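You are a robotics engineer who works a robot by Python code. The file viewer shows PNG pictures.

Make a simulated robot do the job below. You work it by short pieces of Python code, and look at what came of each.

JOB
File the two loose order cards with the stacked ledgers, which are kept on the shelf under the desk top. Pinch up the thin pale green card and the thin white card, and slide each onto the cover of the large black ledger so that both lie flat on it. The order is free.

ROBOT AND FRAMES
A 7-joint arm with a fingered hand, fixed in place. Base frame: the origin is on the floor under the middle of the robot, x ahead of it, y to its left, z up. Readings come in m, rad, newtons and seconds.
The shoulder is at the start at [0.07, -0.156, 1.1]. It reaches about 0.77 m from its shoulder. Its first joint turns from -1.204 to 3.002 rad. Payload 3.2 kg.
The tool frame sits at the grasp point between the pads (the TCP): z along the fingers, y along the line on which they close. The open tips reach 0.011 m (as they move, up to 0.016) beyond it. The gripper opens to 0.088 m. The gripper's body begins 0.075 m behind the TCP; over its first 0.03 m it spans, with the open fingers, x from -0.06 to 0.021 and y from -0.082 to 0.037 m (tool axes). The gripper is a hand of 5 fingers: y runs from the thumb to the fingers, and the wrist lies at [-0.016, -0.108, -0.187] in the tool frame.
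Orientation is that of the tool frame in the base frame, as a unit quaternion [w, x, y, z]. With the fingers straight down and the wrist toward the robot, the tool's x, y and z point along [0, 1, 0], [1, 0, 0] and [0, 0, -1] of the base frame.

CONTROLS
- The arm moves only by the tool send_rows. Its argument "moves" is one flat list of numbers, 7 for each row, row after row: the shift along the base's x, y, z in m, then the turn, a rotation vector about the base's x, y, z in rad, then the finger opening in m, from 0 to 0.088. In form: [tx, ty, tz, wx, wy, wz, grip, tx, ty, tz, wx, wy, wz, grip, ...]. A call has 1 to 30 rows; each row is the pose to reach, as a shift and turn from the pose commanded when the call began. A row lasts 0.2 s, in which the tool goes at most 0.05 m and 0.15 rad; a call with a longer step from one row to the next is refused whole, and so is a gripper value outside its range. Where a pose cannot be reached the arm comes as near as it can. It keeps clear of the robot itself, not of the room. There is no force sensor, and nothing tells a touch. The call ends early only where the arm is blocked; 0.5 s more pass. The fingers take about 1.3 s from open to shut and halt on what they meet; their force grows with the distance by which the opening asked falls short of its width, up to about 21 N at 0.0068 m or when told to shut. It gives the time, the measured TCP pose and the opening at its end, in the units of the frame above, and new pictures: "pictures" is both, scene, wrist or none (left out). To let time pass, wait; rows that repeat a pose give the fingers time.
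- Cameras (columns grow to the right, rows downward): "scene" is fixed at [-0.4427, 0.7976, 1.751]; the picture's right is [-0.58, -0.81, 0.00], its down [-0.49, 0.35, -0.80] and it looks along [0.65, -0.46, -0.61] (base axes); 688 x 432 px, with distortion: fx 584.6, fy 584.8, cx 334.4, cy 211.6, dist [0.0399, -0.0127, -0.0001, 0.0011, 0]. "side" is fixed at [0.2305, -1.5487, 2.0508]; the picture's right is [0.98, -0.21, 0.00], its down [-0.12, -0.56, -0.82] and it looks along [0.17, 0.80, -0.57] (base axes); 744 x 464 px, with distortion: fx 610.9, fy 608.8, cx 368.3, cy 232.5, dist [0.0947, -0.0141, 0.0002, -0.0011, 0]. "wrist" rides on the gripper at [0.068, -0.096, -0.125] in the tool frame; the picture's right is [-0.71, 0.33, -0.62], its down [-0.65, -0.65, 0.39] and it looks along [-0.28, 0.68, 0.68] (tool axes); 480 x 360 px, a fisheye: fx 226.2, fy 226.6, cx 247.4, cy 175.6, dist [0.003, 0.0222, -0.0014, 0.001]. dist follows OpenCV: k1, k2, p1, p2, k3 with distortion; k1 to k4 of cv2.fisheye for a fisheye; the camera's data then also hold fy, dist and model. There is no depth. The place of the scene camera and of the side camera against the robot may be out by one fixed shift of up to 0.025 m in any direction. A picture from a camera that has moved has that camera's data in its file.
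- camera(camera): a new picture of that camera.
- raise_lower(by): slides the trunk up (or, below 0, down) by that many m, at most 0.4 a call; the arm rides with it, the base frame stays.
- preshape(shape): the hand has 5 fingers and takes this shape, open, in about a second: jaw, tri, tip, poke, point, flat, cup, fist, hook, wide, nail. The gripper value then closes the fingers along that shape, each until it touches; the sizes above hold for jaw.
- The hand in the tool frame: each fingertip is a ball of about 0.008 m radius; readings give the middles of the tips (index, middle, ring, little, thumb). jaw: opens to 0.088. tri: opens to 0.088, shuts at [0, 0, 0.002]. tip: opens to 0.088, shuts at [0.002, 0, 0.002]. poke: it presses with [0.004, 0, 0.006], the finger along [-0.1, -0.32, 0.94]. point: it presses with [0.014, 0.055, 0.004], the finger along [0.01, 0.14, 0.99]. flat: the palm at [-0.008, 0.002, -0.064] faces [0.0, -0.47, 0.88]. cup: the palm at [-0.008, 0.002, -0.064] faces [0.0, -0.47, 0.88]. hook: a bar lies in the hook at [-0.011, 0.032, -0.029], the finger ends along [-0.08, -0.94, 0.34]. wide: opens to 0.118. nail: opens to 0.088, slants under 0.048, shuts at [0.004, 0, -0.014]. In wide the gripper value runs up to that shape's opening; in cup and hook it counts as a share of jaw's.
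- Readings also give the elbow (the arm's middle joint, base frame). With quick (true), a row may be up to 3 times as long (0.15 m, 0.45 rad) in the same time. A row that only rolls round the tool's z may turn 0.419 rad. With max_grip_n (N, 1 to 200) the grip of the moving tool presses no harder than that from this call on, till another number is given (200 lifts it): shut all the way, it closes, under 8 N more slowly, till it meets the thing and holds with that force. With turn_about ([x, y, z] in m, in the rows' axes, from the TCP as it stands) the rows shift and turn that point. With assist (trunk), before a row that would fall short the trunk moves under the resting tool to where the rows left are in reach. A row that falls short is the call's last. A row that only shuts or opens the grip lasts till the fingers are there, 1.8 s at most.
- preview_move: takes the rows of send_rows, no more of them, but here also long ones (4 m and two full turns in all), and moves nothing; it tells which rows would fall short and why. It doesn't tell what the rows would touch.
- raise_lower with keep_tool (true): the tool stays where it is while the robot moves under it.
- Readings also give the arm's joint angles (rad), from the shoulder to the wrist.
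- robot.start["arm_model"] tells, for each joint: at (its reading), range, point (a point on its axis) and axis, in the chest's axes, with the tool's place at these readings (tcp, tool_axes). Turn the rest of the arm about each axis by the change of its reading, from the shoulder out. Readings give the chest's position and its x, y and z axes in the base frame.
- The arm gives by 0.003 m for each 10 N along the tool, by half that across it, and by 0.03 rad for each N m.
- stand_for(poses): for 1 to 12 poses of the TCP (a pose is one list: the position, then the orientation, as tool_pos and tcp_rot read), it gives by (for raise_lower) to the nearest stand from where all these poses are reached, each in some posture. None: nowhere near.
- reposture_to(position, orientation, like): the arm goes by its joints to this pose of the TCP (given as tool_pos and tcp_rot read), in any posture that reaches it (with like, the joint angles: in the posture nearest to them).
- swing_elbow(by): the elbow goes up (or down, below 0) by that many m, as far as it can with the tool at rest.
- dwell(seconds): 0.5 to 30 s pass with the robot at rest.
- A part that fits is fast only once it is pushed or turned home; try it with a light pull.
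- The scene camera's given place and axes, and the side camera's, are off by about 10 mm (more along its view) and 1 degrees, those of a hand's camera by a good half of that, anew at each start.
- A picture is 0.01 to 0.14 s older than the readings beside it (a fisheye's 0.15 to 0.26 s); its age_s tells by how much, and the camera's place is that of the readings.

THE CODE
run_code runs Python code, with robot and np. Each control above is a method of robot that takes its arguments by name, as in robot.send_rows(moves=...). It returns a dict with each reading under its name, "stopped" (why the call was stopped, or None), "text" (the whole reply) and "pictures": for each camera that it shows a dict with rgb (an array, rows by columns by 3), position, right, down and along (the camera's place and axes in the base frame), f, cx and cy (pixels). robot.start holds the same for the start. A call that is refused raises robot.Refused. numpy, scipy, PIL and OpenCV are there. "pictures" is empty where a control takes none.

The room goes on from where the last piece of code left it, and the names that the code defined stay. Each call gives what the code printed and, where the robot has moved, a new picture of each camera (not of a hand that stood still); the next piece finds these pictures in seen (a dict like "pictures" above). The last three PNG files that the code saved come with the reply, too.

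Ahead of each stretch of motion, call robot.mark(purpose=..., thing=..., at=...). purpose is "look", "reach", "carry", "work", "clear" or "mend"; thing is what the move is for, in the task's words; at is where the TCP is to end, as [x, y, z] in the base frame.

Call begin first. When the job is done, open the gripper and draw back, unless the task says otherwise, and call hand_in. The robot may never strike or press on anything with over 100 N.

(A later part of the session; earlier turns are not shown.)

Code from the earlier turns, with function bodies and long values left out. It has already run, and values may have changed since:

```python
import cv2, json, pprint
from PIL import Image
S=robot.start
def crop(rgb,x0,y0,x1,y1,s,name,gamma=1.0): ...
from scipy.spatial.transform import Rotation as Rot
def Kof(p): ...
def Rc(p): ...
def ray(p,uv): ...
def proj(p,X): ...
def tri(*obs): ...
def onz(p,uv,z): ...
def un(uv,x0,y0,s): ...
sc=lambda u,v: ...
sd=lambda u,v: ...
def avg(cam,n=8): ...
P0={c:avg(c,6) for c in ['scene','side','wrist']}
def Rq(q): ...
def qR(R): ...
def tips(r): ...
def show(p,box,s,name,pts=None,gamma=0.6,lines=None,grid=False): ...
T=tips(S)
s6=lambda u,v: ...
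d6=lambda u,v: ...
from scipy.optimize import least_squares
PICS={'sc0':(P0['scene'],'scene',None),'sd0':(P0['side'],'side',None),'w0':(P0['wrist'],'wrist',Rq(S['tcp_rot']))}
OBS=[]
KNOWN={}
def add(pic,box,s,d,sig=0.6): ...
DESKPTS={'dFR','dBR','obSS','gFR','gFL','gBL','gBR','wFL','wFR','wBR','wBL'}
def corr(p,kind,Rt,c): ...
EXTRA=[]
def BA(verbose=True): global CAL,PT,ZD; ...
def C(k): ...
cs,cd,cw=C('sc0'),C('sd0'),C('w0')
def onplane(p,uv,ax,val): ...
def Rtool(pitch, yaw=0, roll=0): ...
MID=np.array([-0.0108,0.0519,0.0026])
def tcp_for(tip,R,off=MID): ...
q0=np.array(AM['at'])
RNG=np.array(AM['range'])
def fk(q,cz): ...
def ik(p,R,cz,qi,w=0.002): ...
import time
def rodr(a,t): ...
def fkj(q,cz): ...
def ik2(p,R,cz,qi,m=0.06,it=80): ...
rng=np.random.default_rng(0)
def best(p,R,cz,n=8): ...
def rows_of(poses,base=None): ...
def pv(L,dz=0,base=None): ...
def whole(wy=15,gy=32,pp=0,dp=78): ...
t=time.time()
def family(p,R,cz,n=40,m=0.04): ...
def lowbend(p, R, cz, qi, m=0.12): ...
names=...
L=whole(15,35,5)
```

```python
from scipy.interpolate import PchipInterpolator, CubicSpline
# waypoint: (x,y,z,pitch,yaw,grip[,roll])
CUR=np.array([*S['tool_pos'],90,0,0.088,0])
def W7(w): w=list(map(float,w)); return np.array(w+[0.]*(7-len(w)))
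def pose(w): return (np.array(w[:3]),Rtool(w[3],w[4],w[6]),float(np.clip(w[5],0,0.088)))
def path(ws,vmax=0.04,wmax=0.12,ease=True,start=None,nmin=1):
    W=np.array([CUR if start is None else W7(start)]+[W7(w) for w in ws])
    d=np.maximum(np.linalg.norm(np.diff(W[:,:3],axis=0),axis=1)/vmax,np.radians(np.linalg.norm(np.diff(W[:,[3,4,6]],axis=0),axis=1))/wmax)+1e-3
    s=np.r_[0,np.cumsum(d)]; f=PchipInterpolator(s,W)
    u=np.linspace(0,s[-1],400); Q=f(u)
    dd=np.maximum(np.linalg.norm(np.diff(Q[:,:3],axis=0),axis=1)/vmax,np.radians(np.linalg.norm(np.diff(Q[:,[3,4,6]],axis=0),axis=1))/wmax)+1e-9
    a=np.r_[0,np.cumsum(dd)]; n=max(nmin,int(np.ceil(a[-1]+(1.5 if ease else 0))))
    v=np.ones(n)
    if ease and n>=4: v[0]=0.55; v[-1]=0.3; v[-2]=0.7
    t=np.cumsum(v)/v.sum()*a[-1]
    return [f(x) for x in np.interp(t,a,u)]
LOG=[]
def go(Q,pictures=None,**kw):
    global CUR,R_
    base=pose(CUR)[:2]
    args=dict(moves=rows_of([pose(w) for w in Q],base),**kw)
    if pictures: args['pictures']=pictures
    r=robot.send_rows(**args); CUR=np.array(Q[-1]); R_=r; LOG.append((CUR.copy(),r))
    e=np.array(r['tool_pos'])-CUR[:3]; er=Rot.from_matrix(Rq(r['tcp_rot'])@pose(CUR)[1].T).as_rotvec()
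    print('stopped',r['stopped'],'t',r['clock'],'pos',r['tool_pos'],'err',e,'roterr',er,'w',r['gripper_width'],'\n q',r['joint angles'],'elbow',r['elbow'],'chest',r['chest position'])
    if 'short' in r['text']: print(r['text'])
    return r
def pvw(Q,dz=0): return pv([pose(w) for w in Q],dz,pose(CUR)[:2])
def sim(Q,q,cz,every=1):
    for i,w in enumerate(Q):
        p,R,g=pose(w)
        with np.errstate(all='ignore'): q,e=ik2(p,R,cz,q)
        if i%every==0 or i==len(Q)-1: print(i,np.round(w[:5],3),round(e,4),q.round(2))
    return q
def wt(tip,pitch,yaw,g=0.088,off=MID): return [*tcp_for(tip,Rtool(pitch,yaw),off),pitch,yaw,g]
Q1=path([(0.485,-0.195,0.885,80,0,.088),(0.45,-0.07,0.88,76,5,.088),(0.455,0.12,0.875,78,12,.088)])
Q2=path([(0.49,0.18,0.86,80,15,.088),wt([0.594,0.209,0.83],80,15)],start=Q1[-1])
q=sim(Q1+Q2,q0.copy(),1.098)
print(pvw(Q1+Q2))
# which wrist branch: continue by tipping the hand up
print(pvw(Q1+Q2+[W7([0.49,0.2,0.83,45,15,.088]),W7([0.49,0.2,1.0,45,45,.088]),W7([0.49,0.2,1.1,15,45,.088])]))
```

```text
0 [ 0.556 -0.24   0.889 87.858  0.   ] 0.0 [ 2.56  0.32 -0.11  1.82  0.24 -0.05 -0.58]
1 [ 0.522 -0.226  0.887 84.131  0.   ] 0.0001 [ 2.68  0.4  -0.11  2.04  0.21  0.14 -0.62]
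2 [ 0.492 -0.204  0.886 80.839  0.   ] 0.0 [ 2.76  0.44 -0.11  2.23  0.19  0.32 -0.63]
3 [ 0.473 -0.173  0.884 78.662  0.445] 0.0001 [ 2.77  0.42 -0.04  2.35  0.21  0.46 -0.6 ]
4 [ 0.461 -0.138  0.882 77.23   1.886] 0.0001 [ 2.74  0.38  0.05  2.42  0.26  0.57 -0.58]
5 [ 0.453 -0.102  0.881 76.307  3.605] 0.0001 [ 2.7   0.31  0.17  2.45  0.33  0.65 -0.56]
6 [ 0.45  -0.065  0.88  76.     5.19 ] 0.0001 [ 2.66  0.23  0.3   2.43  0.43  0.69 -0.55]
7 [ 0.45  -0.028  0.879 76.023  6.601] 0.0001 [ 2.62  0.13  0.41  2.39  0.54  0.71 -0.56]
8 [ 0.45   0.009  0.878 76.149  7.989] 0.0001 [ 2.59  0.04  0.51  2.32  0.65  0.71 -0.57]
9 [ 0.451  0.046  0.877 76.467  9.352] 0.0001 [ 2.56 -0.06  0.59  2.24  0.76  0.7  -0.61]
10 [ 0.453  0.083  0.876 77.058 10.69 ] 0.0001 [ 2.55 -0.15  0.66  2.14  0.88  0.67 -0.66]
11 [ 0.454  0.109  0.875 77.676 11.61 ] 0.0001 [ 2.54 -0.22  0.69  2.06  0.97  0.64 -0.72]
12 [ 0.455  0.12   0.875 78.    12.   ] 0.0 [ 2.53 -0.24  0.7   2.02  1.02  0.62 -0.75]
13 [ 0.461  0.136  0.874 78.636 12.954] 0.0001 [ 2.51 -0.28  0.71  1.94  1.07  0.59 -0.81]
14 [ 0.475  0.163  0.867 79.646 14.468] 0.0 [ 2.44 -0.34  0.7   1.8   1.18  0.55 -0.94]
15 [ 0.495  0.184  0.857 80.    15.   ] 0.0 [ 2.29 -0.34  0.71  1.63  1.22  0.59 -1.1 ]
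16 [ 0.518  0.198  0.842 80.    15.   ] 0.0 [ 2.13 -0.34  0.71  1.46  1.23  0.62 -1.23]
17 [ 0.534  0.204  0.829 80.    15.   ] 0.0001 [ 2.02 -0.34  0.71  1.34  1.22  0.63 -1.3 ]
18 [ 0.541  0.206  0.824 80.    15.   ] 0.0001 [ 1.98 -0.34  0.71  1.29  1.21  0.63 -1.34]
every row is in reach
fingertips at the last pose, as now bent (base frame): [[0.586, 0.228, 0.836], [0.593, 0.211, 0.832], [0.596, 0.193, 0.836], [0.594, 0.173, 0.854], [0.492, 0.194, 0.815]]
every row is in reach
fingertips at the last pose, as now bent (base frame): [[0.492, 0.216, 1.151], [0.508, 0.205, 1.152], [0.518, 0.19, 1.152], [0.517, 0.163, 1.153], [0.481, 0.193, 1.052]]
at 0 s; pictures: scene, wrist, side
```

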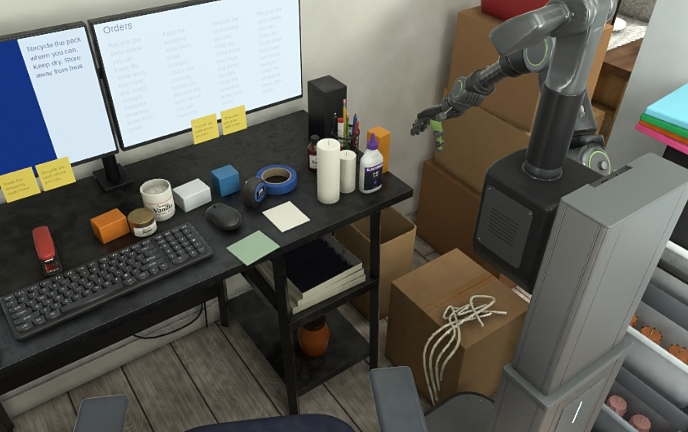

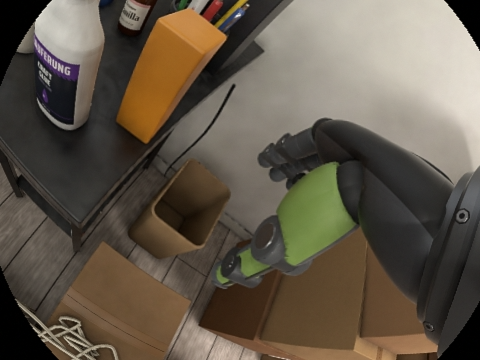

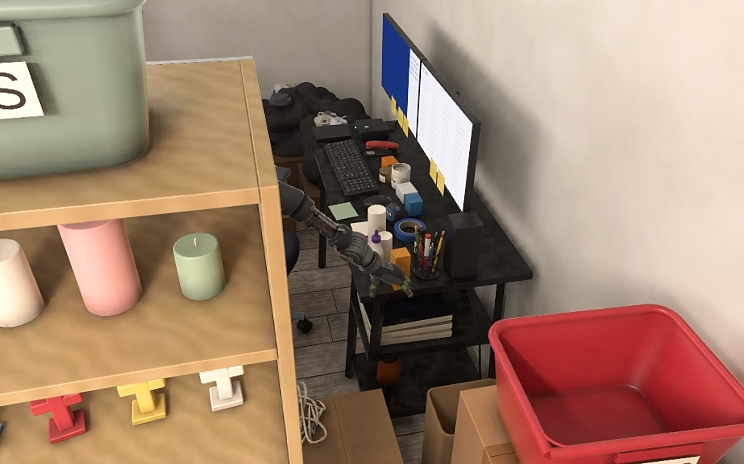

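```python
Q1=path([(0.49,-0.195,0.885,80,0,.088),(0.46,-0.07,0.88,76,5,.088),(0.465,0.135,0.87,78,13,.088)])
print(pvw(Q1))
robot.mark(purpose='reach',thing='thin white card',at=[0.541,0.206,0.802])
r=go(Q1)
def snap(tag,cams=('scene','side','wrist'),n=4):
    for c in cams:
        p=avg(c,n); PICS[{'scene':'sc','side':'sd','wrist':'w'}[c]+tag]=(p,c,Rq(R_['tcp_rot']) if c=='wrist' else None)
    TIPS[tag]=tips(R_)
TIPS={'0':T}
snap('1')
cards=[PT[k] for k in('wFL','wFR','wBR','wBL','gFL','gFR','gBR','gBL')]
show(C('w1'),(0,0,480,360),2.5,'a.png',cards,gamma=0.7)
```

```text
every row is in reach
fingertips at the last pose, as now bent (base frame): [[0.51, 0.155, 0.884], [0.517, 0.138, 0.88], [0.519, 0.12, 0.884], [0.516, 0.1, 0.902], [0.415, 0.124, 0.86]]
stopped None t 3.1 pos [0.4642, 0.136, 0.872] err [-0.0008  0.001   0.002 ] roterr [0.0041 0.0045 0.0003] w 0.0881 
 q [2.41, -0.187, 0.742, 1.941, 1.018, 0.691, -0.881] elbow [0.2465, -0.0921, 1.2654] chest [0.001, -0.0007, 1.1005]
at 3 s; pictures: scene, wrist, side, a.png
```

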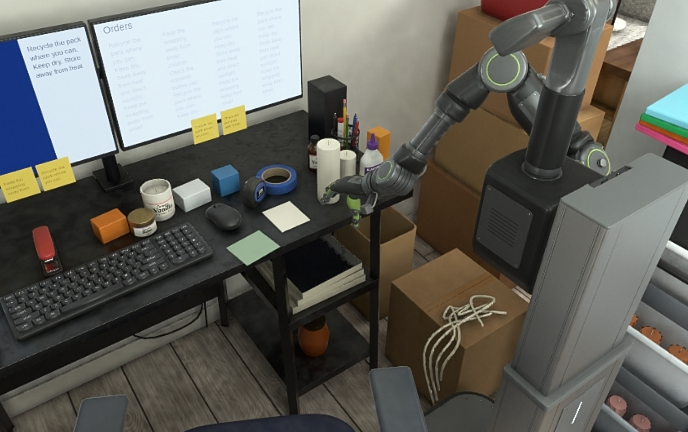

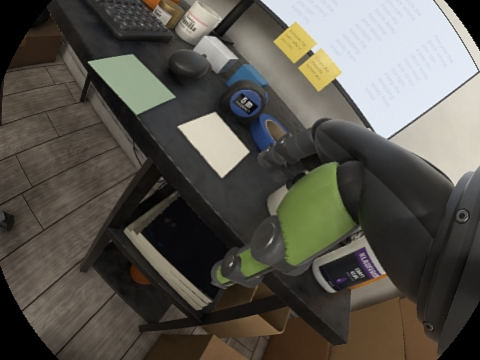

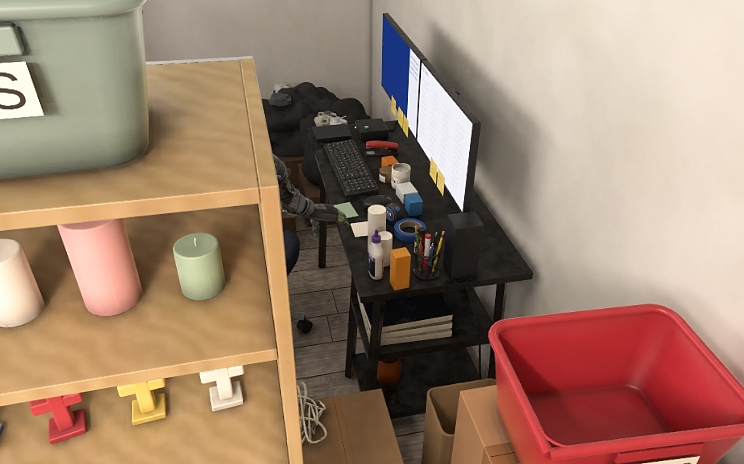

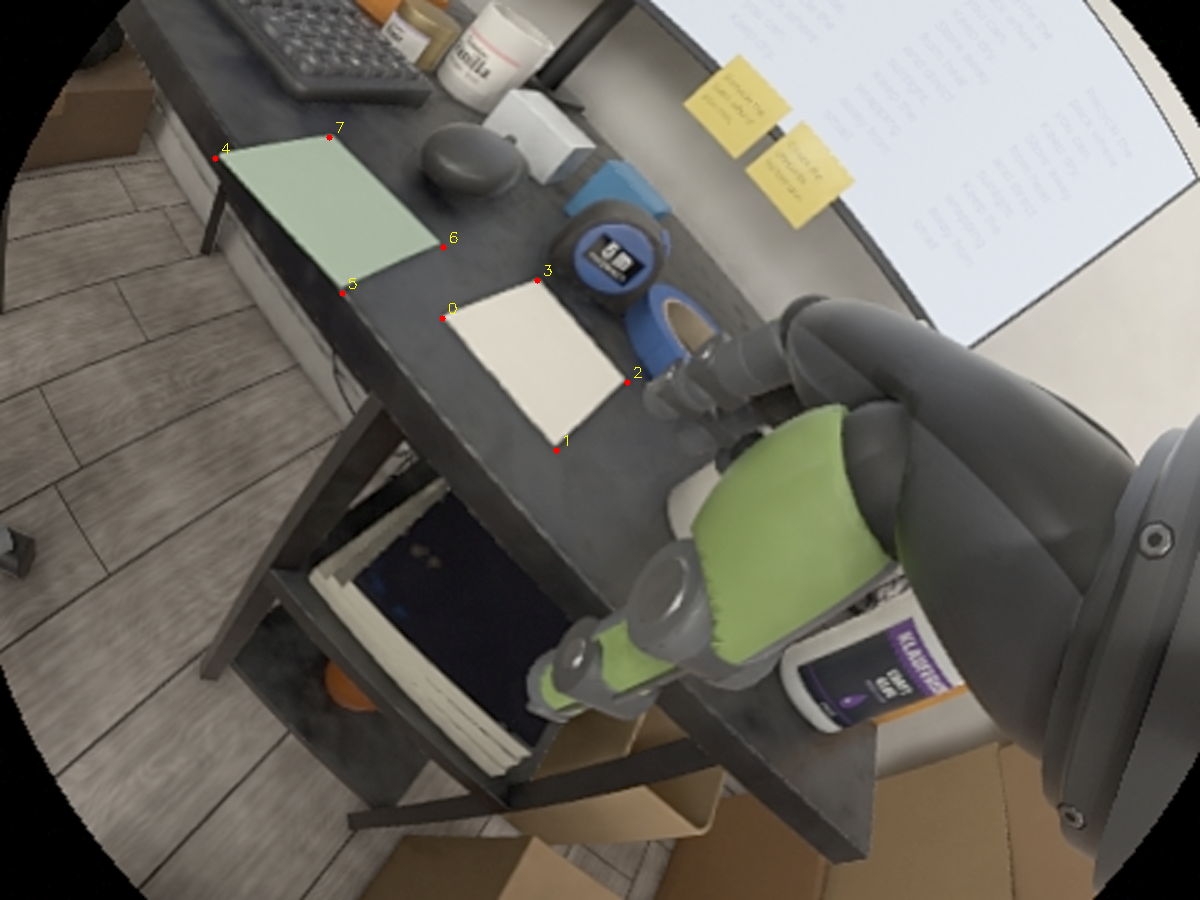

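```python
from scipy.ndimage import map_coordinates
def edgepts(p,A,B,inside,half=4,t0=0.12,t1=0.88,n=20,minc=25):
    g=(p['rgb'].astype(float)).mean(2); out=[]
    ts=np.linspace(t0,t1,n); X=np.array(A)+ts[:,None]*(np.array(B)-A); U=proj(p,X); U2=proj(p,X+1e-4*(np.array(B)-A)); c=proj(p,inside)[0]
    for u,u2 in zip(U,U2):
        d=u2-u; d/=np.linalg.norm(d); nn=np.array([d[1],-d[0]])
        if nn@(c-u)>0: nn=-nn
        s=np.arange(-half,half+.01,0.1); v=map_coordinates(g,[u[1]+s*nn[1],u[0]+s*nn[0]],order=3,mode='nearest')
        gr=-np.gradient(v); k=gr.argmax()
        if k<8 or k>len(s)-9 or v[max(0,k-15)]-v[min(len(s)-1,k+15)]<minc: continue
        a,b=max(0,k-12),min(len(s),k+13); w=np.clip(gr[a:b],0,None)**2; out.append(u+nn*(w@s[a:b]/w.sum()))
    return np.array(out)
def quad(p,Xs,half=4):
    Xs=np.array(Xs); ns=[]
    for i in range(4):
        E=edgepts(p,Xs[i],Xs[(i+1)%4],Xs.mean(0),half); D=np.array([ray(p,e)[1] for e in E])
        for _ in range(2):
            nrm=np.linalg.svd(D)[2][-1]; e=np.abs(D@nrm); D=D[e<=max(2.0*np.median(e),1e-4)]
        ns.append(np.linalg.svd(D)[2][-1])
    out=[]
    for i in range(4):
        d=np.cross(ns[i-1],ns[i]); d*=np.sign(d@(Xs[i]-p['position'])); out.append(proj(p,p['position']+d)[0])
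    return np.array(out)
WN=['wFL','wFR','wBR','wBL'];GN=['gFL','gFR','gBR','gBL']
def setobs(pic,names,uvs,sig):
    global OBS
    OBS[:]=[o for o in OBS if not(o[0]==pic and o[1] in names)]
    for n,uv in zip(names,uvs): OBS.append((pic,n,np.array(uv),sig))
for pic,N,h in (('sc0',WN,3),('sc0',GN,3),('sd0',GN,2.5),('w1',WN,4),('w1',GN,4)):
    U=quad(C(pic),[PT[k] for k in N],h); print(pic,N[0],(U-proj(C(pic),[PT[k] for k in N])).round(1).tolist()); setobs(pic,N,U,0.4)
show(C('w1'),(100,170,260,345),6,'a.png',gamma=0.5)
show(C('sc1'),(310,160,390,235),11,'b.png',TIPS['1'],gamma=0.7)
show(C('w1'),(280,200,400,360),6,'c.png',[PT['dFR']],gamma=0.5)
```

```text
sc0 wFL [[-0.1, -0.3], [-0.2, -0.0], [0.0, 0.5], [0.3, -0.1]]
sc0 gFL [[-0.2, -0.7], [-0.2, -0.3], [-0.3, 0.3], [-0.0, -0.6]]
sd0 gFL [[0.2, -0.2], [-0.1, -0.3], [-0.7, -0.1], [0.0, 0.2]]
w1 wFL [[0.3, -1.0], [-0.7, -1.7], [-1.1, -1.2], [0.4, -0.4]]
w1 gFL [[0.9, -1.9], [-0.5, -2.3], [-1.1, -2.0], [0.8, -1.1]]
at 3 s; pictures: a.png, b.png, c.png
```

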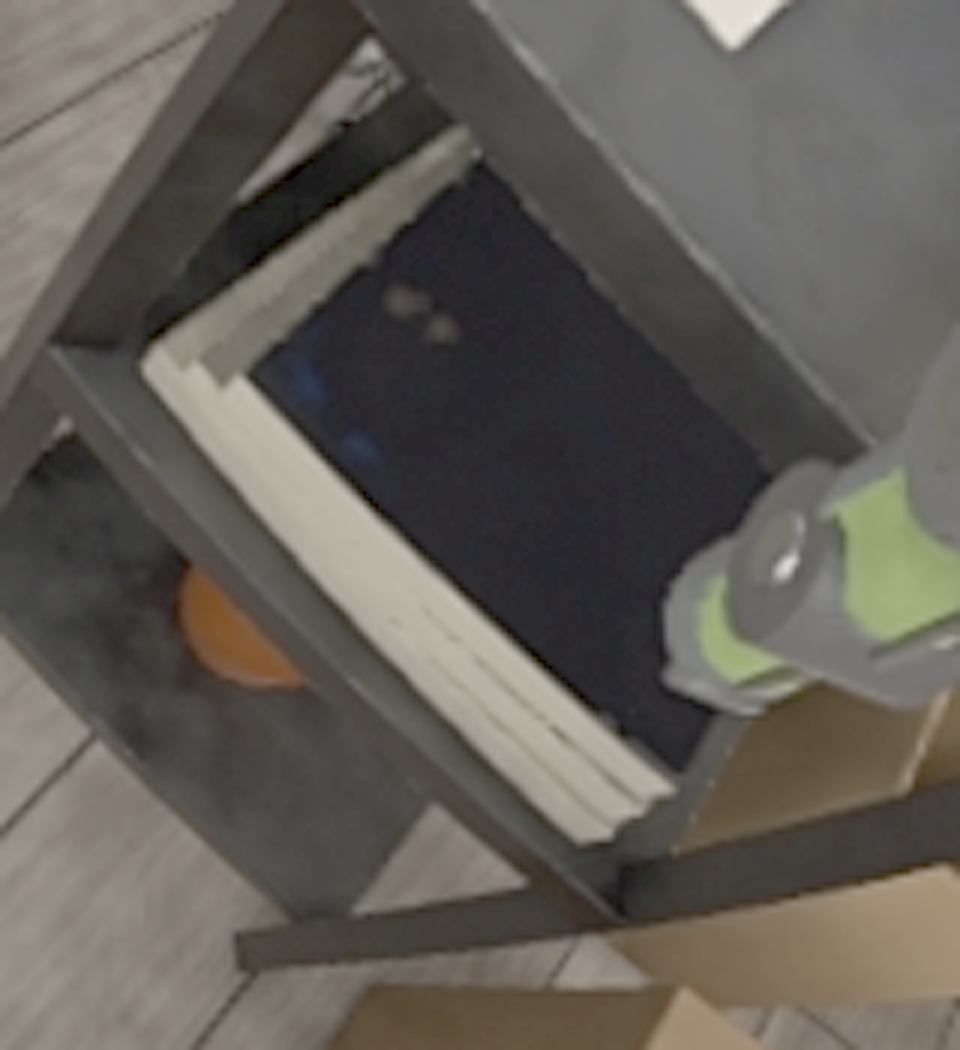

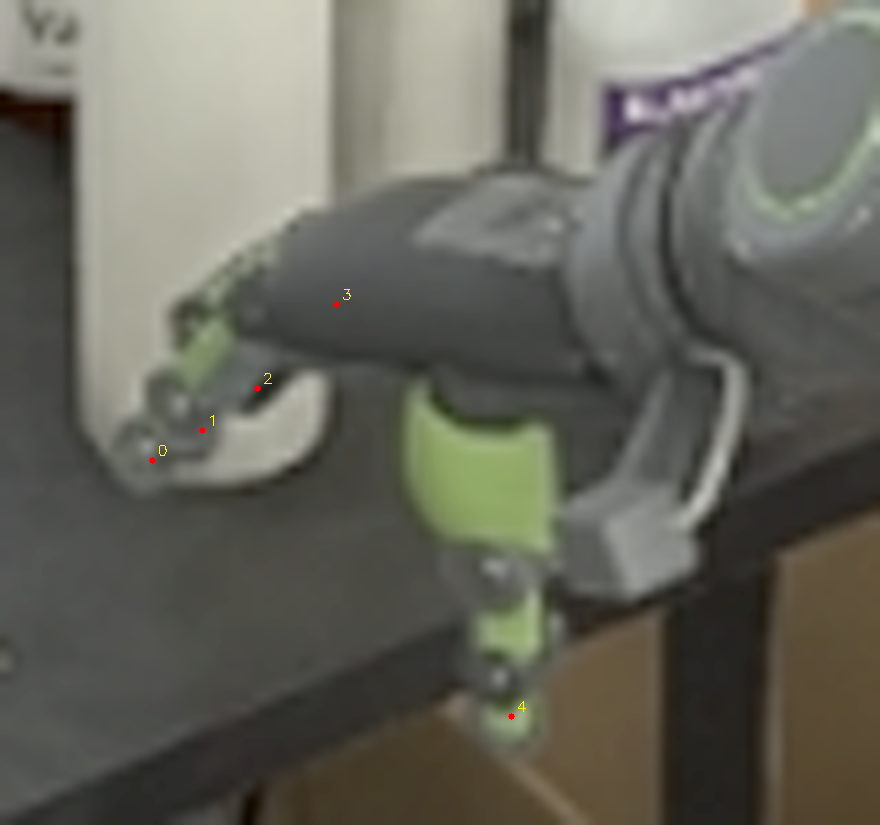

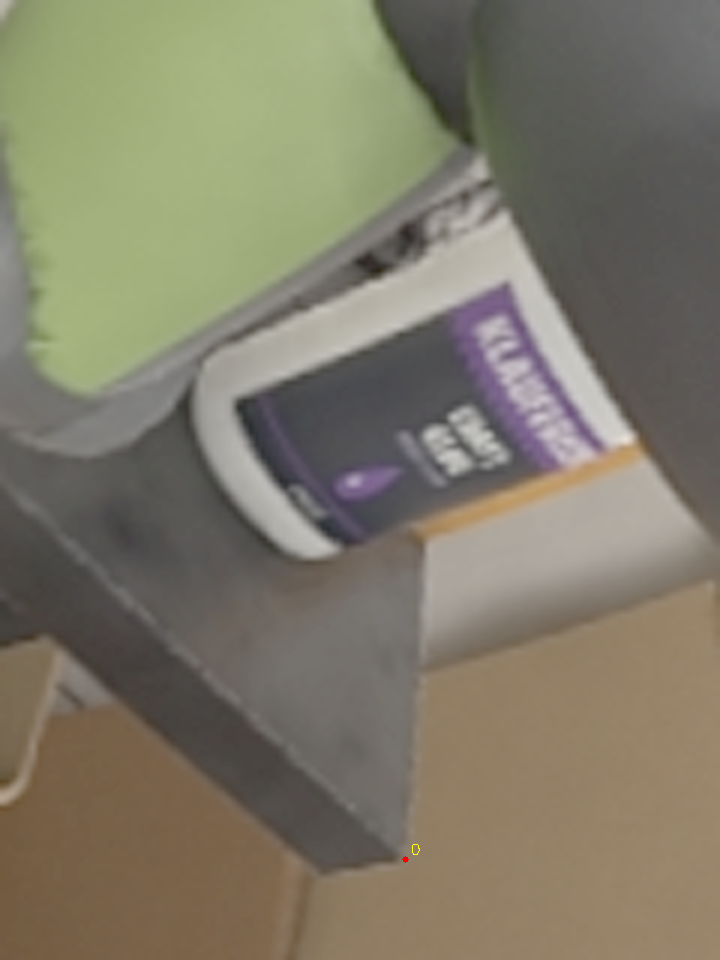

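```python
add('w1',(100,170),6,{'lFL':(243,376),'lFR':(680,787),'l3FL':(141,370),'l3FR':(582,847)},0.6)
add('w1',(280,200),6,{'dFR':(407,857)},0.6)
add('w1',(0,0),2.5,{'bxFL':(528,835),'n1TL':(741,54),'n1BL':(683,104),'n1BR':(737,159),'n2BR':(798,229),'n2TR':(855,181)},0.7)
add('sc0',(215,185),6,{'lFL':(526,645),'lFR':(880,460),'l3FL':(469,779),'l3FR':(906,575)},0.5)
add('sc1',(310,160),11,{'t0_1':(147,464),'t4_1':(510,722)},0.7)
KNOWN['t0_1']=TIPS['1'][0];KNOWN['t4_1']=TIPS['1'][4]
OBS[:]=[o for o in OBS if not o[1].startswith('n')]
BA()
for N in (WN,GN):
    X=np.array([PT[k] for k in N]); print(np.linalg.norm(X-np.roll(X,1,0),axis=1),X.mean(0))
w1=C('w1'); u6=lambda u,v:un((u,v),100,170,6)
print('desk edge w1',[onz(w1,u6(*u),ZD) for u in[(490,18),(640,190),(860,430)]],[onz(w1,un(u,280,200,6),ZD) for u in[(30,510),(230,690)]])
zl=(PT['lFL'][2]+PT['lFR'][2])/2
print('ledger left edge',onz(w1,u6(478,160),zl),'back right',onz(C('sd0'),d6(738,263),zl),onz(C('sd0'),d6(320,337),zl),onz(C('sc0'),s6(700,292),zl))
```

```text
cost 18.07927132273236 ZD 0.8008586571963263 +- 0.00154771145579319
{'scene': array([-0.0026,  0.0018,  0.0009,  0.0001,  0.0125,  0.0046]), 'side': array([ 0.0007,  0.001 ,  0.0005, -0.0054,  0.0026, -0.0105]), 'wrist': array([-0.0009, -0.0011,  0.0057,  0.0023, -0.0008,  0.0024]), 'shift': array([-0.0029,  0.0045,  0.0022])}
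bxFL [ 0.577  -0.1598  0.3741] sd [0.0026 0.0022 0.0039]
bxFR [ 0.5754 -0.4585  0.3775] sd [0.0041 0.0048 0.0074]
dBR [ 1.0751 -0.1504  0.8007] sd [0.0039 0.0031 0.0017]
dFR [ 0.5104 -0.1488  0.8005] sd [0.0015 0.0014 0.0016]
gBL [0.5814 0.3972 0.802 ] sd [0.0024 0.0018 0.0016]
gBR [0.5956 0.2972 0.802 ] sd [0.0023 0.0015 0.0016]
gFL [0.4951 0.385  0.802 ] sd [0.0022 0.0017 0.0016]
gFR [0.5095 0.2848 0.802 ] sd [0.0021 0.0014 0.0016]
glue [ 0.5815 -0.0487  0.9762] sd [0.0021 0.0021 0.002 ]
l3FL [0.5765 0.2216 0.4554] sd [0.0039 0.0021 0.0054]
l3FR [ 0.5687 -0.0439  0.4518] sd [0.0059 0.0047 0.0094]
lFL [0.5679 0.1905 0.5369] sd [0.0037 0.0019 0.0049]
lFR [ 0.5776 -0.0298  0.5341] sd [0.0068 0.0053 0.0098]
oLL [ 0.662  -0.0952  0.93  ] sd [0.002  0.0016 0.0018]
oLS [ 0.6674 -0.1386  0.9302] sd [0.0023 0.0016 0.0018]
oSL [ 0.6137 -0.1007  0.9306] sd [0.0027 0.0022 0.0022]
oSS [ 0.618  -0.1433  0.9307] sd [0.0021 0.0015 0.0018]
obSS [ 0.6191 -0.1433  0.8008] sd [0.0016 0.0016 0.0016]
wBL [0.6568 0.2542 0.8018] sd [0.0027 0.0015 0.0017]
wBR [0.6574 0.1678 0.8019] sd [0.0026 0.0014 0.0017]
wFL [0.5545 0.2528 0.8018] sd [0.0021 0.0013 0.0016]
wFR [0.5551 0.1667 0.802 ] sd [0.0022 0.0013 0.0017]
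big [('w1', 'bxFL', array([1.6, 0.3]))]
[0.1023 0.0861 0.1023 0.0864] [0.606  0.2104 0.8019]
[0.0871 0.1012 0.087  0.101 ] [0.5454 0.3411 0.802 ]
desk edge w1 [array([0.5089, 0.2005, 0.8009]), array([0.5093, 0.1598, 0.8009]), array([0.5096, 0.0997, 0.8009])] [array([0.5087, 0.0221, 0.8009]), array([ 0.5116, -0.055 ,  0.8009])]
ledger left edge [0.7209 0.1952 0.5355] back right [ 0.8756 -0.0133  0.5355] [ 0.6153 -0.0209  0.5355] [ 0.7378 -0.0292  0.5355]
at 3 s; pictures: none, as the robot has not moved
```

```python
h=wt([0.595,0.210,0.825],80,15)
Q2=path([(0.505,0.187,0.85,80,15,.088),h],vmax=0.03)
print(len(Q2),pvw(Q2))
r=go(Q2)
snap('2')
print(TIPS['2'])
show(C('w2'),(60,40,380,340),3.5,'a.png',np.r_[[PT[k] for k in WN+GN],TIPS['2']],gamma=0.6)
show(C('sc2'),(250,160,360,260),9,'b.png',TIPS['2'],gamma=0.7)
```

```text
6 every row is in reach
fingertips at the last pose, as now bent (base frame): [[0.587, 0.229, 0.831], [0.594, 0.212, 0.827], [0.597, 0.194, 0.831], [0.595, 0.174, 0.849], [0.493, 0.195, 0.81]]
stopped None t 5.5 pos [0.5425, 0.206, 0.8221] err [ 0.0001 -0.0011  0.0036] roterr [-0.0016  0.0015 -0.0014] w 0.0881 
 q [1.855, -0.227, 0.859, 1.293, 1.07, 0.75, -1.417] elbow [0.303, -0.0803, 1.1475] chest [0.0012, 0.0001, 1.099]
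[[0.5876 0.2272 0.8323]
 [0.5951 0.2089 0.8285]
 [0.5982 0.1921 0.8319]
 [0.5964 0.1725 0.8495]
 [0.4926 0.1936 0.8114]]
at 6 s; pictures: scene, wrist, side, a.png, b.png
```

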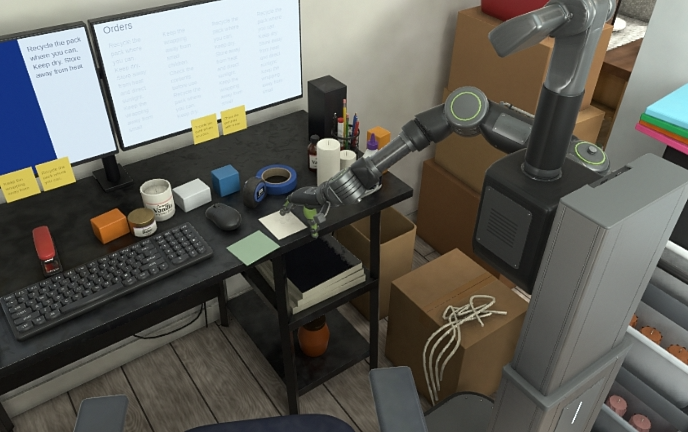

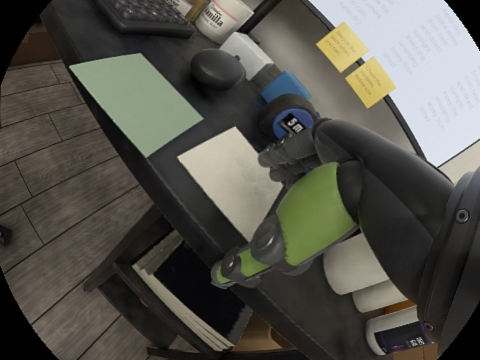

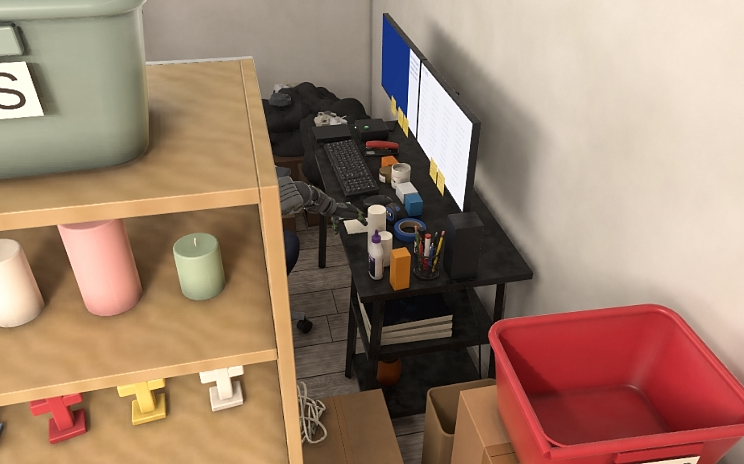

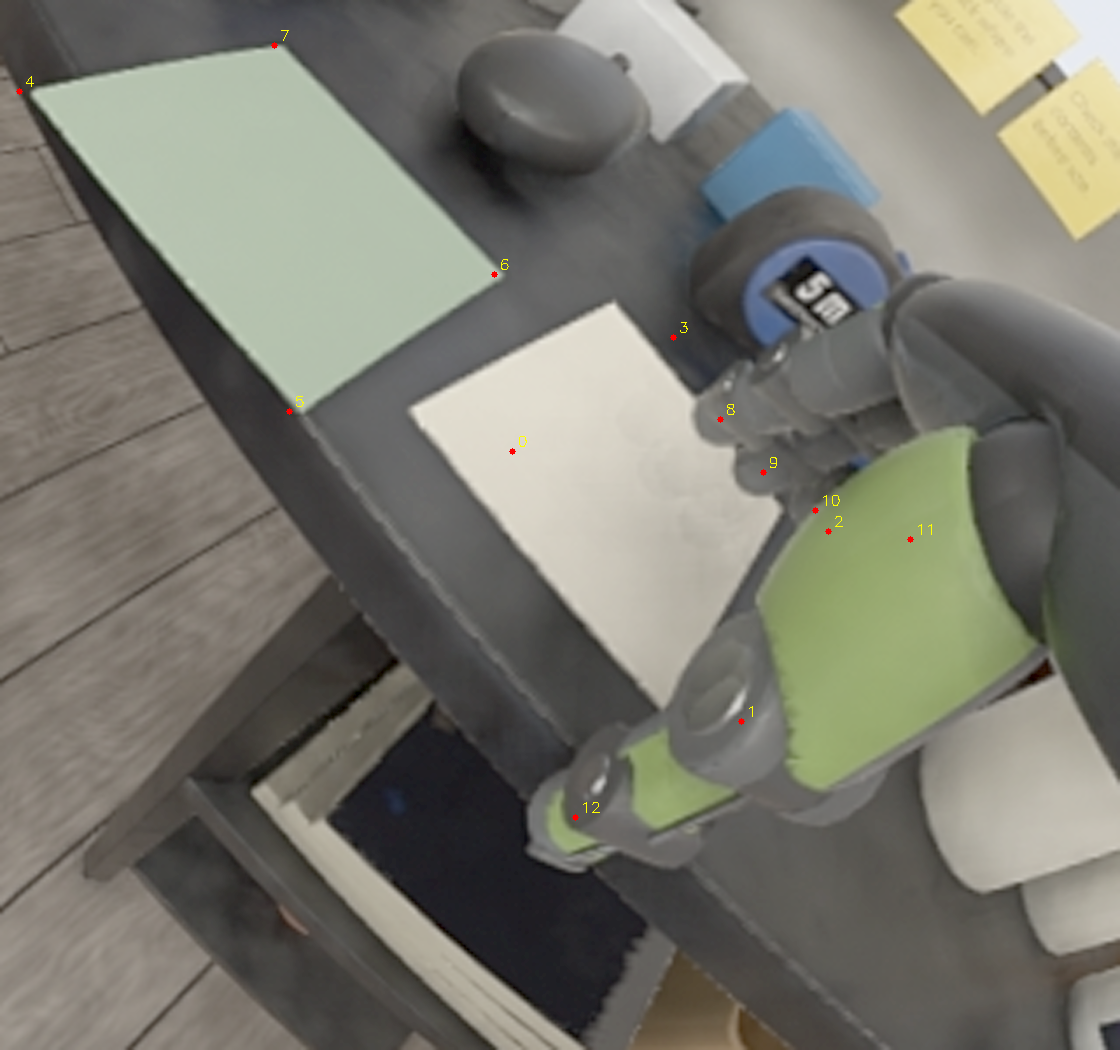

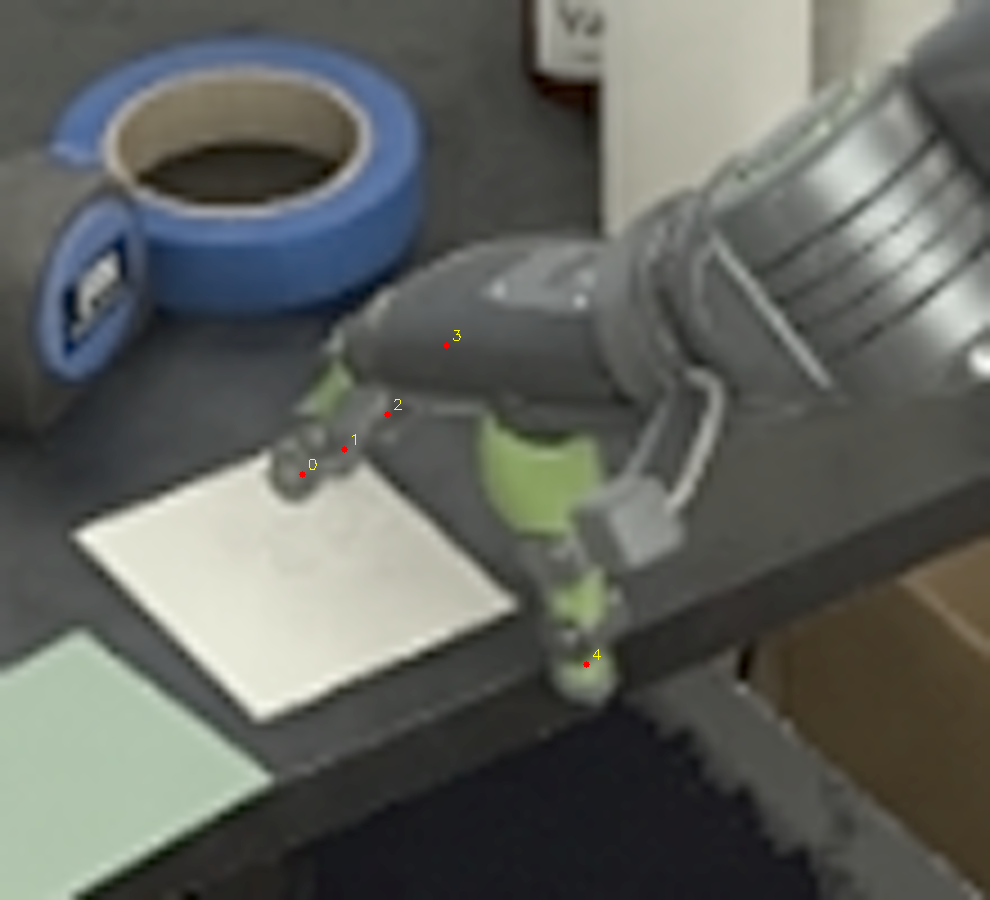

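```python
cs2=C('sc2'); u9=lambda u,v:un((u,v),250,160,9)
g=[onz(cs2,u9(*u),0.802) for u in[(260,722),(520,603),(335,428),(72,537)]]
print('white from scene',np.array(g))
w2=C('w2'); u35=lambda u,v:un((u,v),60,40,3.5)
print('white from wrist',[onz(w2,u35(*u),0.802) for u in[(407,410),(665,706),(783,510),(613,301)]])
U=quad(w2,[PT[k] for k in GN],5); print('green wrist',np.array([onz(w2,u,0.802) for u in U]))
U2=quad(cs2,[PT[k] for k in GN],3); print('green scene',np.array([onz(cs2,u,0.802) for u in U2]))
d=np.abs(PICS['sc2'][0]['rgb'].astype(int)-P0['scene']['rgb'].astype(int)).max(2)
Image.fromarray(np.clip(d*4,0,255).astype(np.uint8)).resize((1376,864)).save('a.png')
# does the card still move?
p=avg('wrist',3); print(np.abs(p['rgb'].astype(int)-PICS['w2'][0]['rgb']).mean(), p['position'],PICS['w2'][0]['position'])
r=robot.camera(camera='wrist'); print(r['text'])
```

```text
white from scene [[0.5326 0.2757 0.802 ]
 [0.5352 0.1882 0.802 ]
 [0.635  0.1887 0.802 ]
 [0.6339 0.2782 0.802 ]]
white from wrist [array([0.5356, 0.2734, 0.802 ]), array([0.5385, 0.1864, 0.802 ]), array([0.6403, 0.1869, 0.802 ]), array([0.6395, 0.2748, 0.802 ])]
green wrist [[0.4973 0.3848 0.802 ]
 [0.5117 0.2836 0.802 ]
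 [0.5989 0.2958 0.802 ]
 [0.5845 0.3972 0.802 ]]
green scene [[0.4955 0.3847 0.802 ]
 [0.5097 0.2844 0.802 ]
 [0.5957 0.2972 0.802 ]
 [0.5817 0.3972 0.802 ]]
2.1659722222222224 [0.4138 0.2408 0.9285] [0.4138 0.2408 0.9285]
taken
at 6 s; pictures: a.png
```

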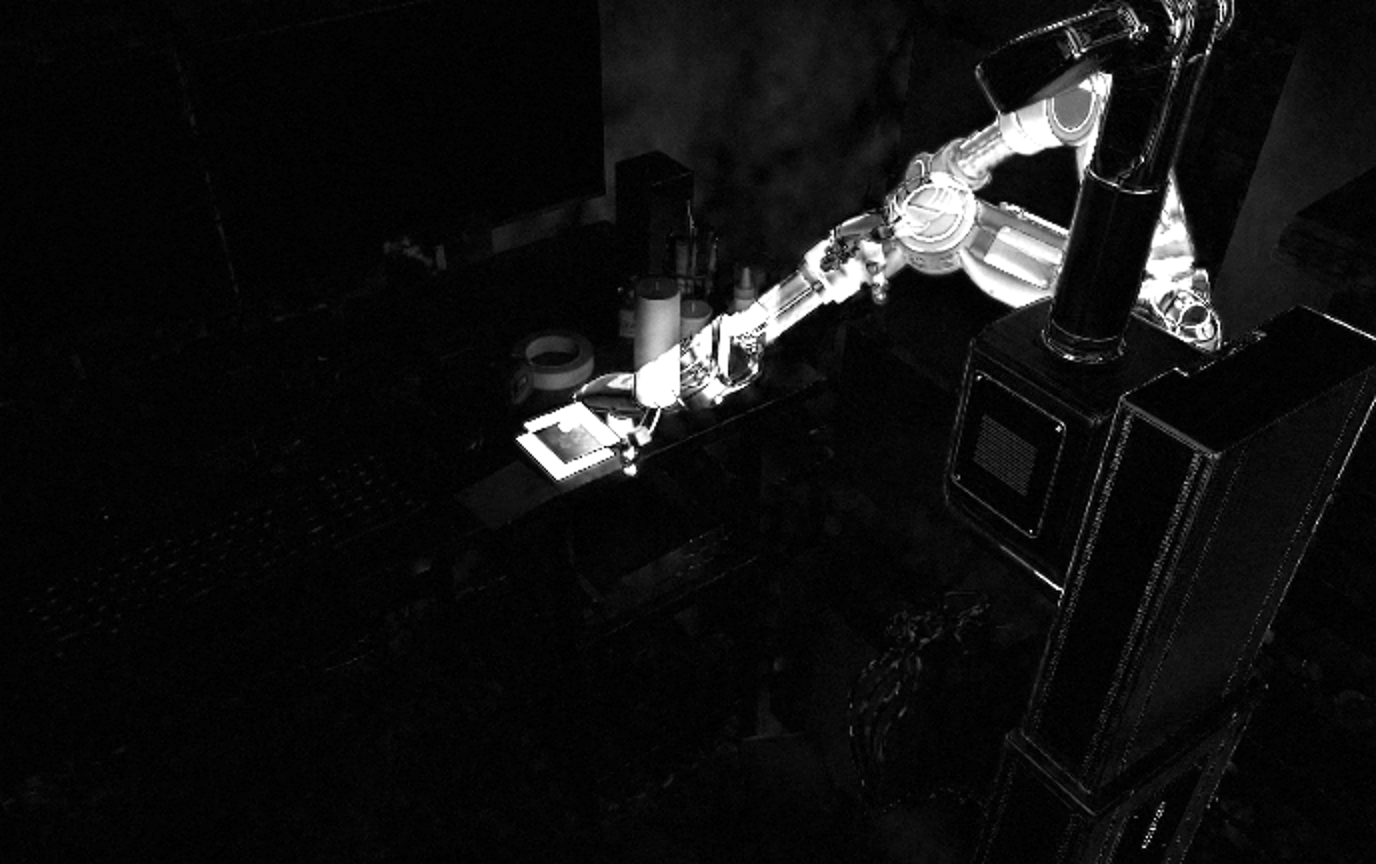

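```python
setobs('w2',GN,U,0.4)
W2=['w2FL','w2FR','w2BR','w2BL']; DESKPTS|=set(W2)
setobs('w2',['w2FL','w2BL'],[u35(407,410),u35(613,301)],0.6)
setobs('sc2',['w2FL','w2BL'],[u9(260,722),u9(72,537)],0.5)
add('w2',(60,40),3.5,{'lFL':(326,818),'l3FL':(250,791)},0.8)
add('sc2',(250,160),9,{'t0_2':(297,476),'t4_2':(586,676)},0.7)
KNOWN['t0_2']=TIPS['2'][0];KNOWN['t4_2']=TIPS['2'][4]
def rect(cams,pt,zd):
    r=[]
    for N in (WN,GN):
        X=np.array([pt[k] for k in N]); r+=list((X[0]+X[2]-X[1]-X[3])[:2]/0.0005)+[((X[1]-X[0])@(X[3]-X[0]))/0.095/0.0005]
    r.append((np.linalg.norm(pt['w2FL']-pt['w2BL'])-np.linalg.norm(pt['wFL']-pt['wBL']))/0.0007)
    return r
EXTRA[:]=[rect]
BA()
w2=C('w2')
print('desk edge w2',[onz(w2,u35(*u),ZD) for u in[(350,492),(440,605),(550,722),(760,925),(885,1047)]])
print('desk bottom',[onplane(w2,u35(*u),0,0.51) for u in[(335,575),(440,700),(680,950)]])
print('white',[onz(w2,u35(*u),ZD+.001) for u in[(407,410),(665,706),(783,510),(613,301)]])
```

```text
cost 32.82488694660119 ZD 0.8004565355496094 +- 0.0014760151519018576
{'scene': array([ 0.0024,  0.0014, -0.0026,  0.0001,  0.0083,  0.0003]), 'side': array([-0.0045,  0.0018,  0.001 , -0.0049,  0.0009, -0.0142]), 'wrist': array([ 0.    , -0.0005,  0.009 , -0.0059, -0.0072,  0.0101]), 'shift': array([-0.0031,  0.0051, -0.0024])}
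bxFL [ 0.5801 -0.1618  0.3746] sd [0.0023 0.0021 0.0036]
bxFR [ 0.5799 -0.4627  0.3743] sd [0.0039 0.0048 0.0071]
dBR [ 1.0758 -0.1546  0.8005] sd [0.0036 0.0029 0.0016]
dFR [ 0.5118 -0.15    0.7998] sd [0.0014 0.0013 0.0015]
gBL [0.5849 0.3942 0.8017] sd [0.002  0.0012 0.0015]
gBR [0.5985 0.2946 0.8018] sd [0.0019 0.0011 0.0015]
gFL [0.4988 0.3825 0.8013] sd [0.0018 0.0012 0.0015]
gFR [0.5123 0.2829 0.8015] sd [0.0017 0.001  0.0015]
glue [ 0.5828 -0.0503  0.9749] sd [0.0021 0.0021 0.002 ]
l3FL [0.5818 0.2188 0.4552] sd [0.003  0.0016 0.0049]
l3FR [ 0.5724 -0.046   0.4516] sd [0.0057 0.0048 0.0091]
lFL [0.5728 0.1878 0.5365] sd [0.0029 0.0015 0.0044]
lFR [ 0.5805 -0.0316  0.5344] sd [0.0067 0.0055 0.0097]
oLL [ 0.6628 -0.0968  0.9283] sd [0.002  0.0016 0.0018]
oLS [ 0.6681 -0.1399  0.9287] sd [0.0023 0.0015 0.0018]
oSL [ 0.6151 -0.1016  0.9282] sd [0.0027 0.0022 0.0022]
oSS [ 0.6186 -0.1442  0.929 ] sd [0.0019 0.0014 0.0018]
obSS [ 0.6204 -0.1451  0.8003] sd [0.0015 0.0015 0.0016]
w2BL [0.6394 0.2737 0.8015] sd [0.0022 0.0013 0.0016]
w2FL [0.5364 0.2729 0.8013] sd [0.0019 0.0011 0.0016]
wBL [0.6595 0.2516 0.8015] sd [0.0021 0.0013 0.0016]
wBR [0.6598 0.1657 0.8016] sd [0.0021 0.0013 0.0016]
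wFL [0.5566 0.2512 0.8014] sd [0.0018 0.0012 0.0015]
wFR [0.5569 0.1654 0.8015] sd [0.0018 0.0012 0.0016]
big [('w0', 'bxFL', array([-1.9, -0.4])), ('w1', 'bxFL', array([1.5, 0.2]))]
desk edge w2 [array([0.5108, 0.2643, 0.8005]), array([0.5105, 0.2368, 0.8005]), array([0.5119, 0.2055, 0.8005]), array([0.5142, 0.1377, 0.8005]), array([0.5125, 0.0825, 0.8005])]
desk bottom [array([0.51  , 0.2553, 0.7801]), array([0.51  , 0.2213, 0.78  ]), array([0.51  , 0.1385, 0.7778])]
white [array([0.5363, 0.2728, 0.8015]), array([0.5386, 0.1868, 0.8015]), array([0.641 , 0.186 , 0.8015]), array([0.6405, 0.2736, 0.8015])]
at 6 s; pictures: none, as the robot has not moved
```

```python
keep=list(OBS)
OBS[:]=[o for o in keep if not o[1].startswith('t')]
BA(False); print('no tips',ZD,CAL,PT['w2FL'],PT['lFL'],PT['dFR'])
for tag in '012':
    pass
# triangulate visible tips with these cameras
for nm,ks in (('t0',['sc0','w0']),('t1',['sc0','w0']),('t4',['sc0','sd0','w0'])):
    X,e=tri(*[(C(o[0]),o[2]) for o in keep if o[1]==nm and o[0] in ks]); print(nm,X-KNOWN[nm],e)
wo={o[1]:o[2] for o in keep if o[0]=='w0'}
for tag in '12':
    for nm in('t0','t4'):
        so=[o[2] for o in keep if o[1]==nm+'_'+tag][0]
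        X,e=tri((C('sc'+tag),so),(C('w'+tag),wo[nm])); print(nm,tag,X-KNOWN[nm+'_'+tag],e)
OBS[:]=[o for o in keep if not (o[1].startswith('t') and o[0][0]=='w')]
BA(False); print('no wrist tips',ZD,CAL,PT['w2FL'],PT['lFL'],PT['dFR'])
show(C('w2'),(215,120,315,220),10,'a.png',TIPS['2'],gamma=0.8)
```

```text
no tips 0.8031467487131301 {'scene': array([ 0.0016,  0.0041, -0.0014, -0.0008,  0.007 , -0.0003]), 'side': array([-0.0035, -0.0009,  0.0011, -0.004 ,  0.0003, -0.0144]), 'wrist': array([-0.0008,  0.0019,  0.0063, -0.0063, -0.0072,  0.0102]), 'shift': array([-0.0029,  0.005 , -0.0006])} [0.539  0.2727 0.804 ] [0.5752 0.1874 0.5392] [ 0.5142 -0.1509  0.8026]
t0 [ 0.0019 -0.0013  0.0035] [0.0015, 0.0015]
t1 [0.0001 0.0009 0.0053] [0.0004, 0.0004]
t4 [ 0.0015 -0.0017  0.0018] [0.0015, 0.0013, 0.0021]
t0 1 [ 0.0045 -0.0004  0.0015] [0.0007, 0.0007]
t4 1 [-0.0046  0.0051  0.0096] [0.0005, 0.0005]
t0 2 [ 0.0079 -0.002  -0.0016] [0.0014, 0.0014]
t4 2 [-0.0045  0.004   0.007 ] [0.0005, 0.0005]
no wrist tips 0.8003409318209365 {'scene': array([ 0.0023,  0.0012, -0.0027, -0.0001,  0.0087,  0.0006]), 'side': array([-0.0044,  0.0019,  0.0012, -0.0051,  0.0011, -0.0139]), 'wrist': array([ 0.0002, -0.001 ,  0.0091, -0.0061, -0.0073,  0.0102]), 'shift': array([-0.003 ,  0.0051, -0.0023])} [0.5359 0.2729 0.8012] [0.5722 0.1878 0.5365] [ 0.5114 -0.1498  0.7997]
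at 6 s; pictures: a.png
```

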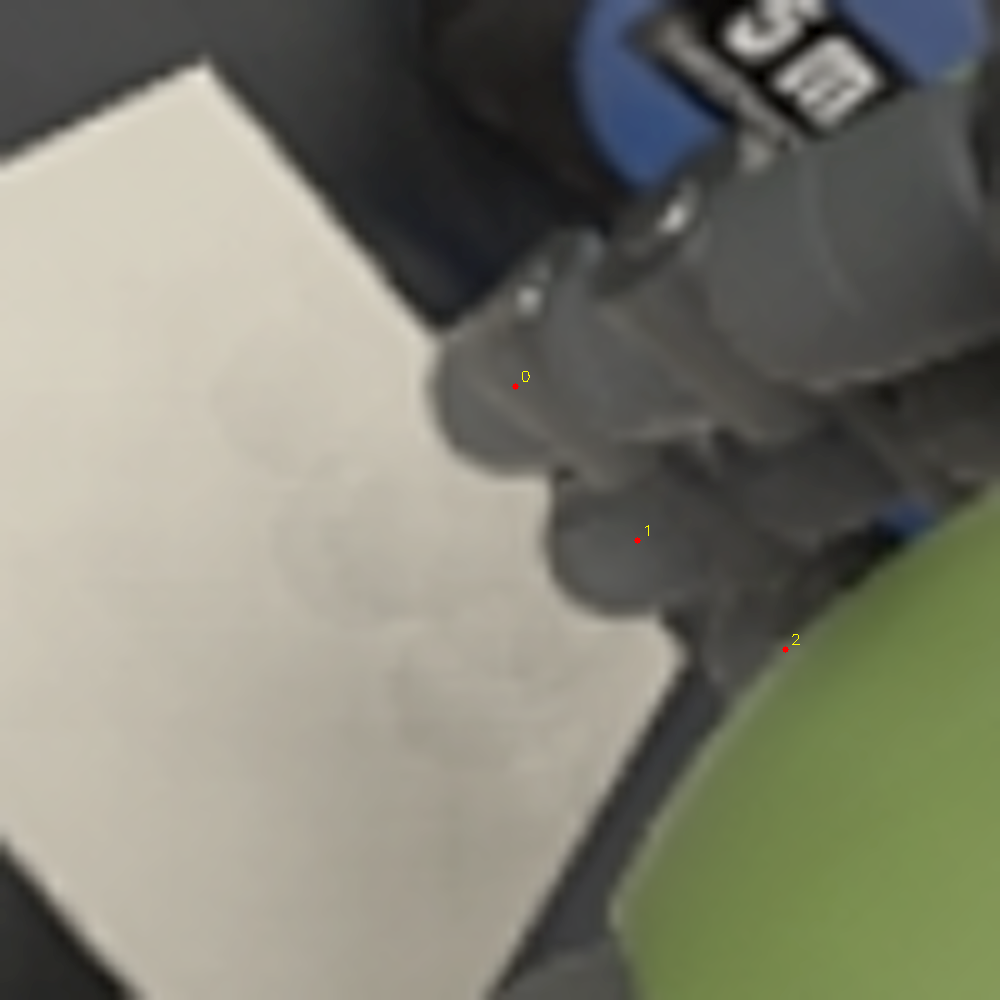

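```python
Rs=Rq(S['tcp_rot']); pw=S['pictures']['wrist']
MT=Rs.T@(pw['position']-np.array(S['tool_pos'])); MR=Rc(pw)@Rs
print(MT)
def tool_from_cam(p):
    R=Rc(p).T@MR; return p['position']-R@MT,R
for k,(cur,r) in zip(('w1','w2'),LOG):
    p,R=tool_from_cam(PICS[k][0]); print(k,p,r['tool_pos'],'cmd',cur[:3],Rot.from_matrix(R@pose(cur)[1].T).as_rotvec(), 'fk',fkj(np.array(r['joint angles']),r['chest position'][2])[0],r['chest axes'])
print(R_['text'])
```

```text
[ 0.0666 -0.0958 -0.1271]
w1 [0.4659 0.1372 0.8712] [0.4642, 0.136, 0.872] cmd [0.465 0.135 0.87 ] [-0.0001  0.0016  0.0019] fk [0.4641 0.1348 0.8738] [[1.0, 0.0, -0.0005], [0.0, 1.0, 0.0002], [0.0005, -0.0002, 1.0]]
w2 [0.5433 0.2064 0.8199] [0.5425, 0.206, 0.8221] cmd [0.5424 0.2071 0.8185] [-0.0005  0.0011 -0.0011] fk [0.5411 0.2046 0.8219] [[1.0, 0.0, -0.0009], [0.0, 1.0, 0.0], [0.0009, 0.0, 1.0]]
clock: 5.5
tool_pos: [0.5425, 0.206, 0.8221]
tcp_rot: [0.053, 0.607, 0.79, 0.068]
gripper_width: 0.0881
shape: jaw
fingertips: [[0.0089, 0.0501, -0.0016], [-0.0108, 0.0519, 0.0026], [-0.0278, 0.0512, -0.001], [-0.0463, 0.0475, -0.0195], [0.0009, -0.0525, 0.0017]]
joint angles: [1.855, -0.227, 0.859, 1.293, 1.07, 0.75, -1.417]
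elbow: [0.303, -0.0803, 1.1475]
joints allow a turn about the tool's z of: [0.524, -0.524]
trunk travel left (down, up): [-0.725, 0.115]
chest position: [0.0012, 0.0001, 1.099]
chest axes: [[1.0, 0.0, -0.0009], [0.0, 1.0, 0.0], [0.0009, 0.0, 1.0]]
at 6 s; pictures: none, as the robot has not moved
```

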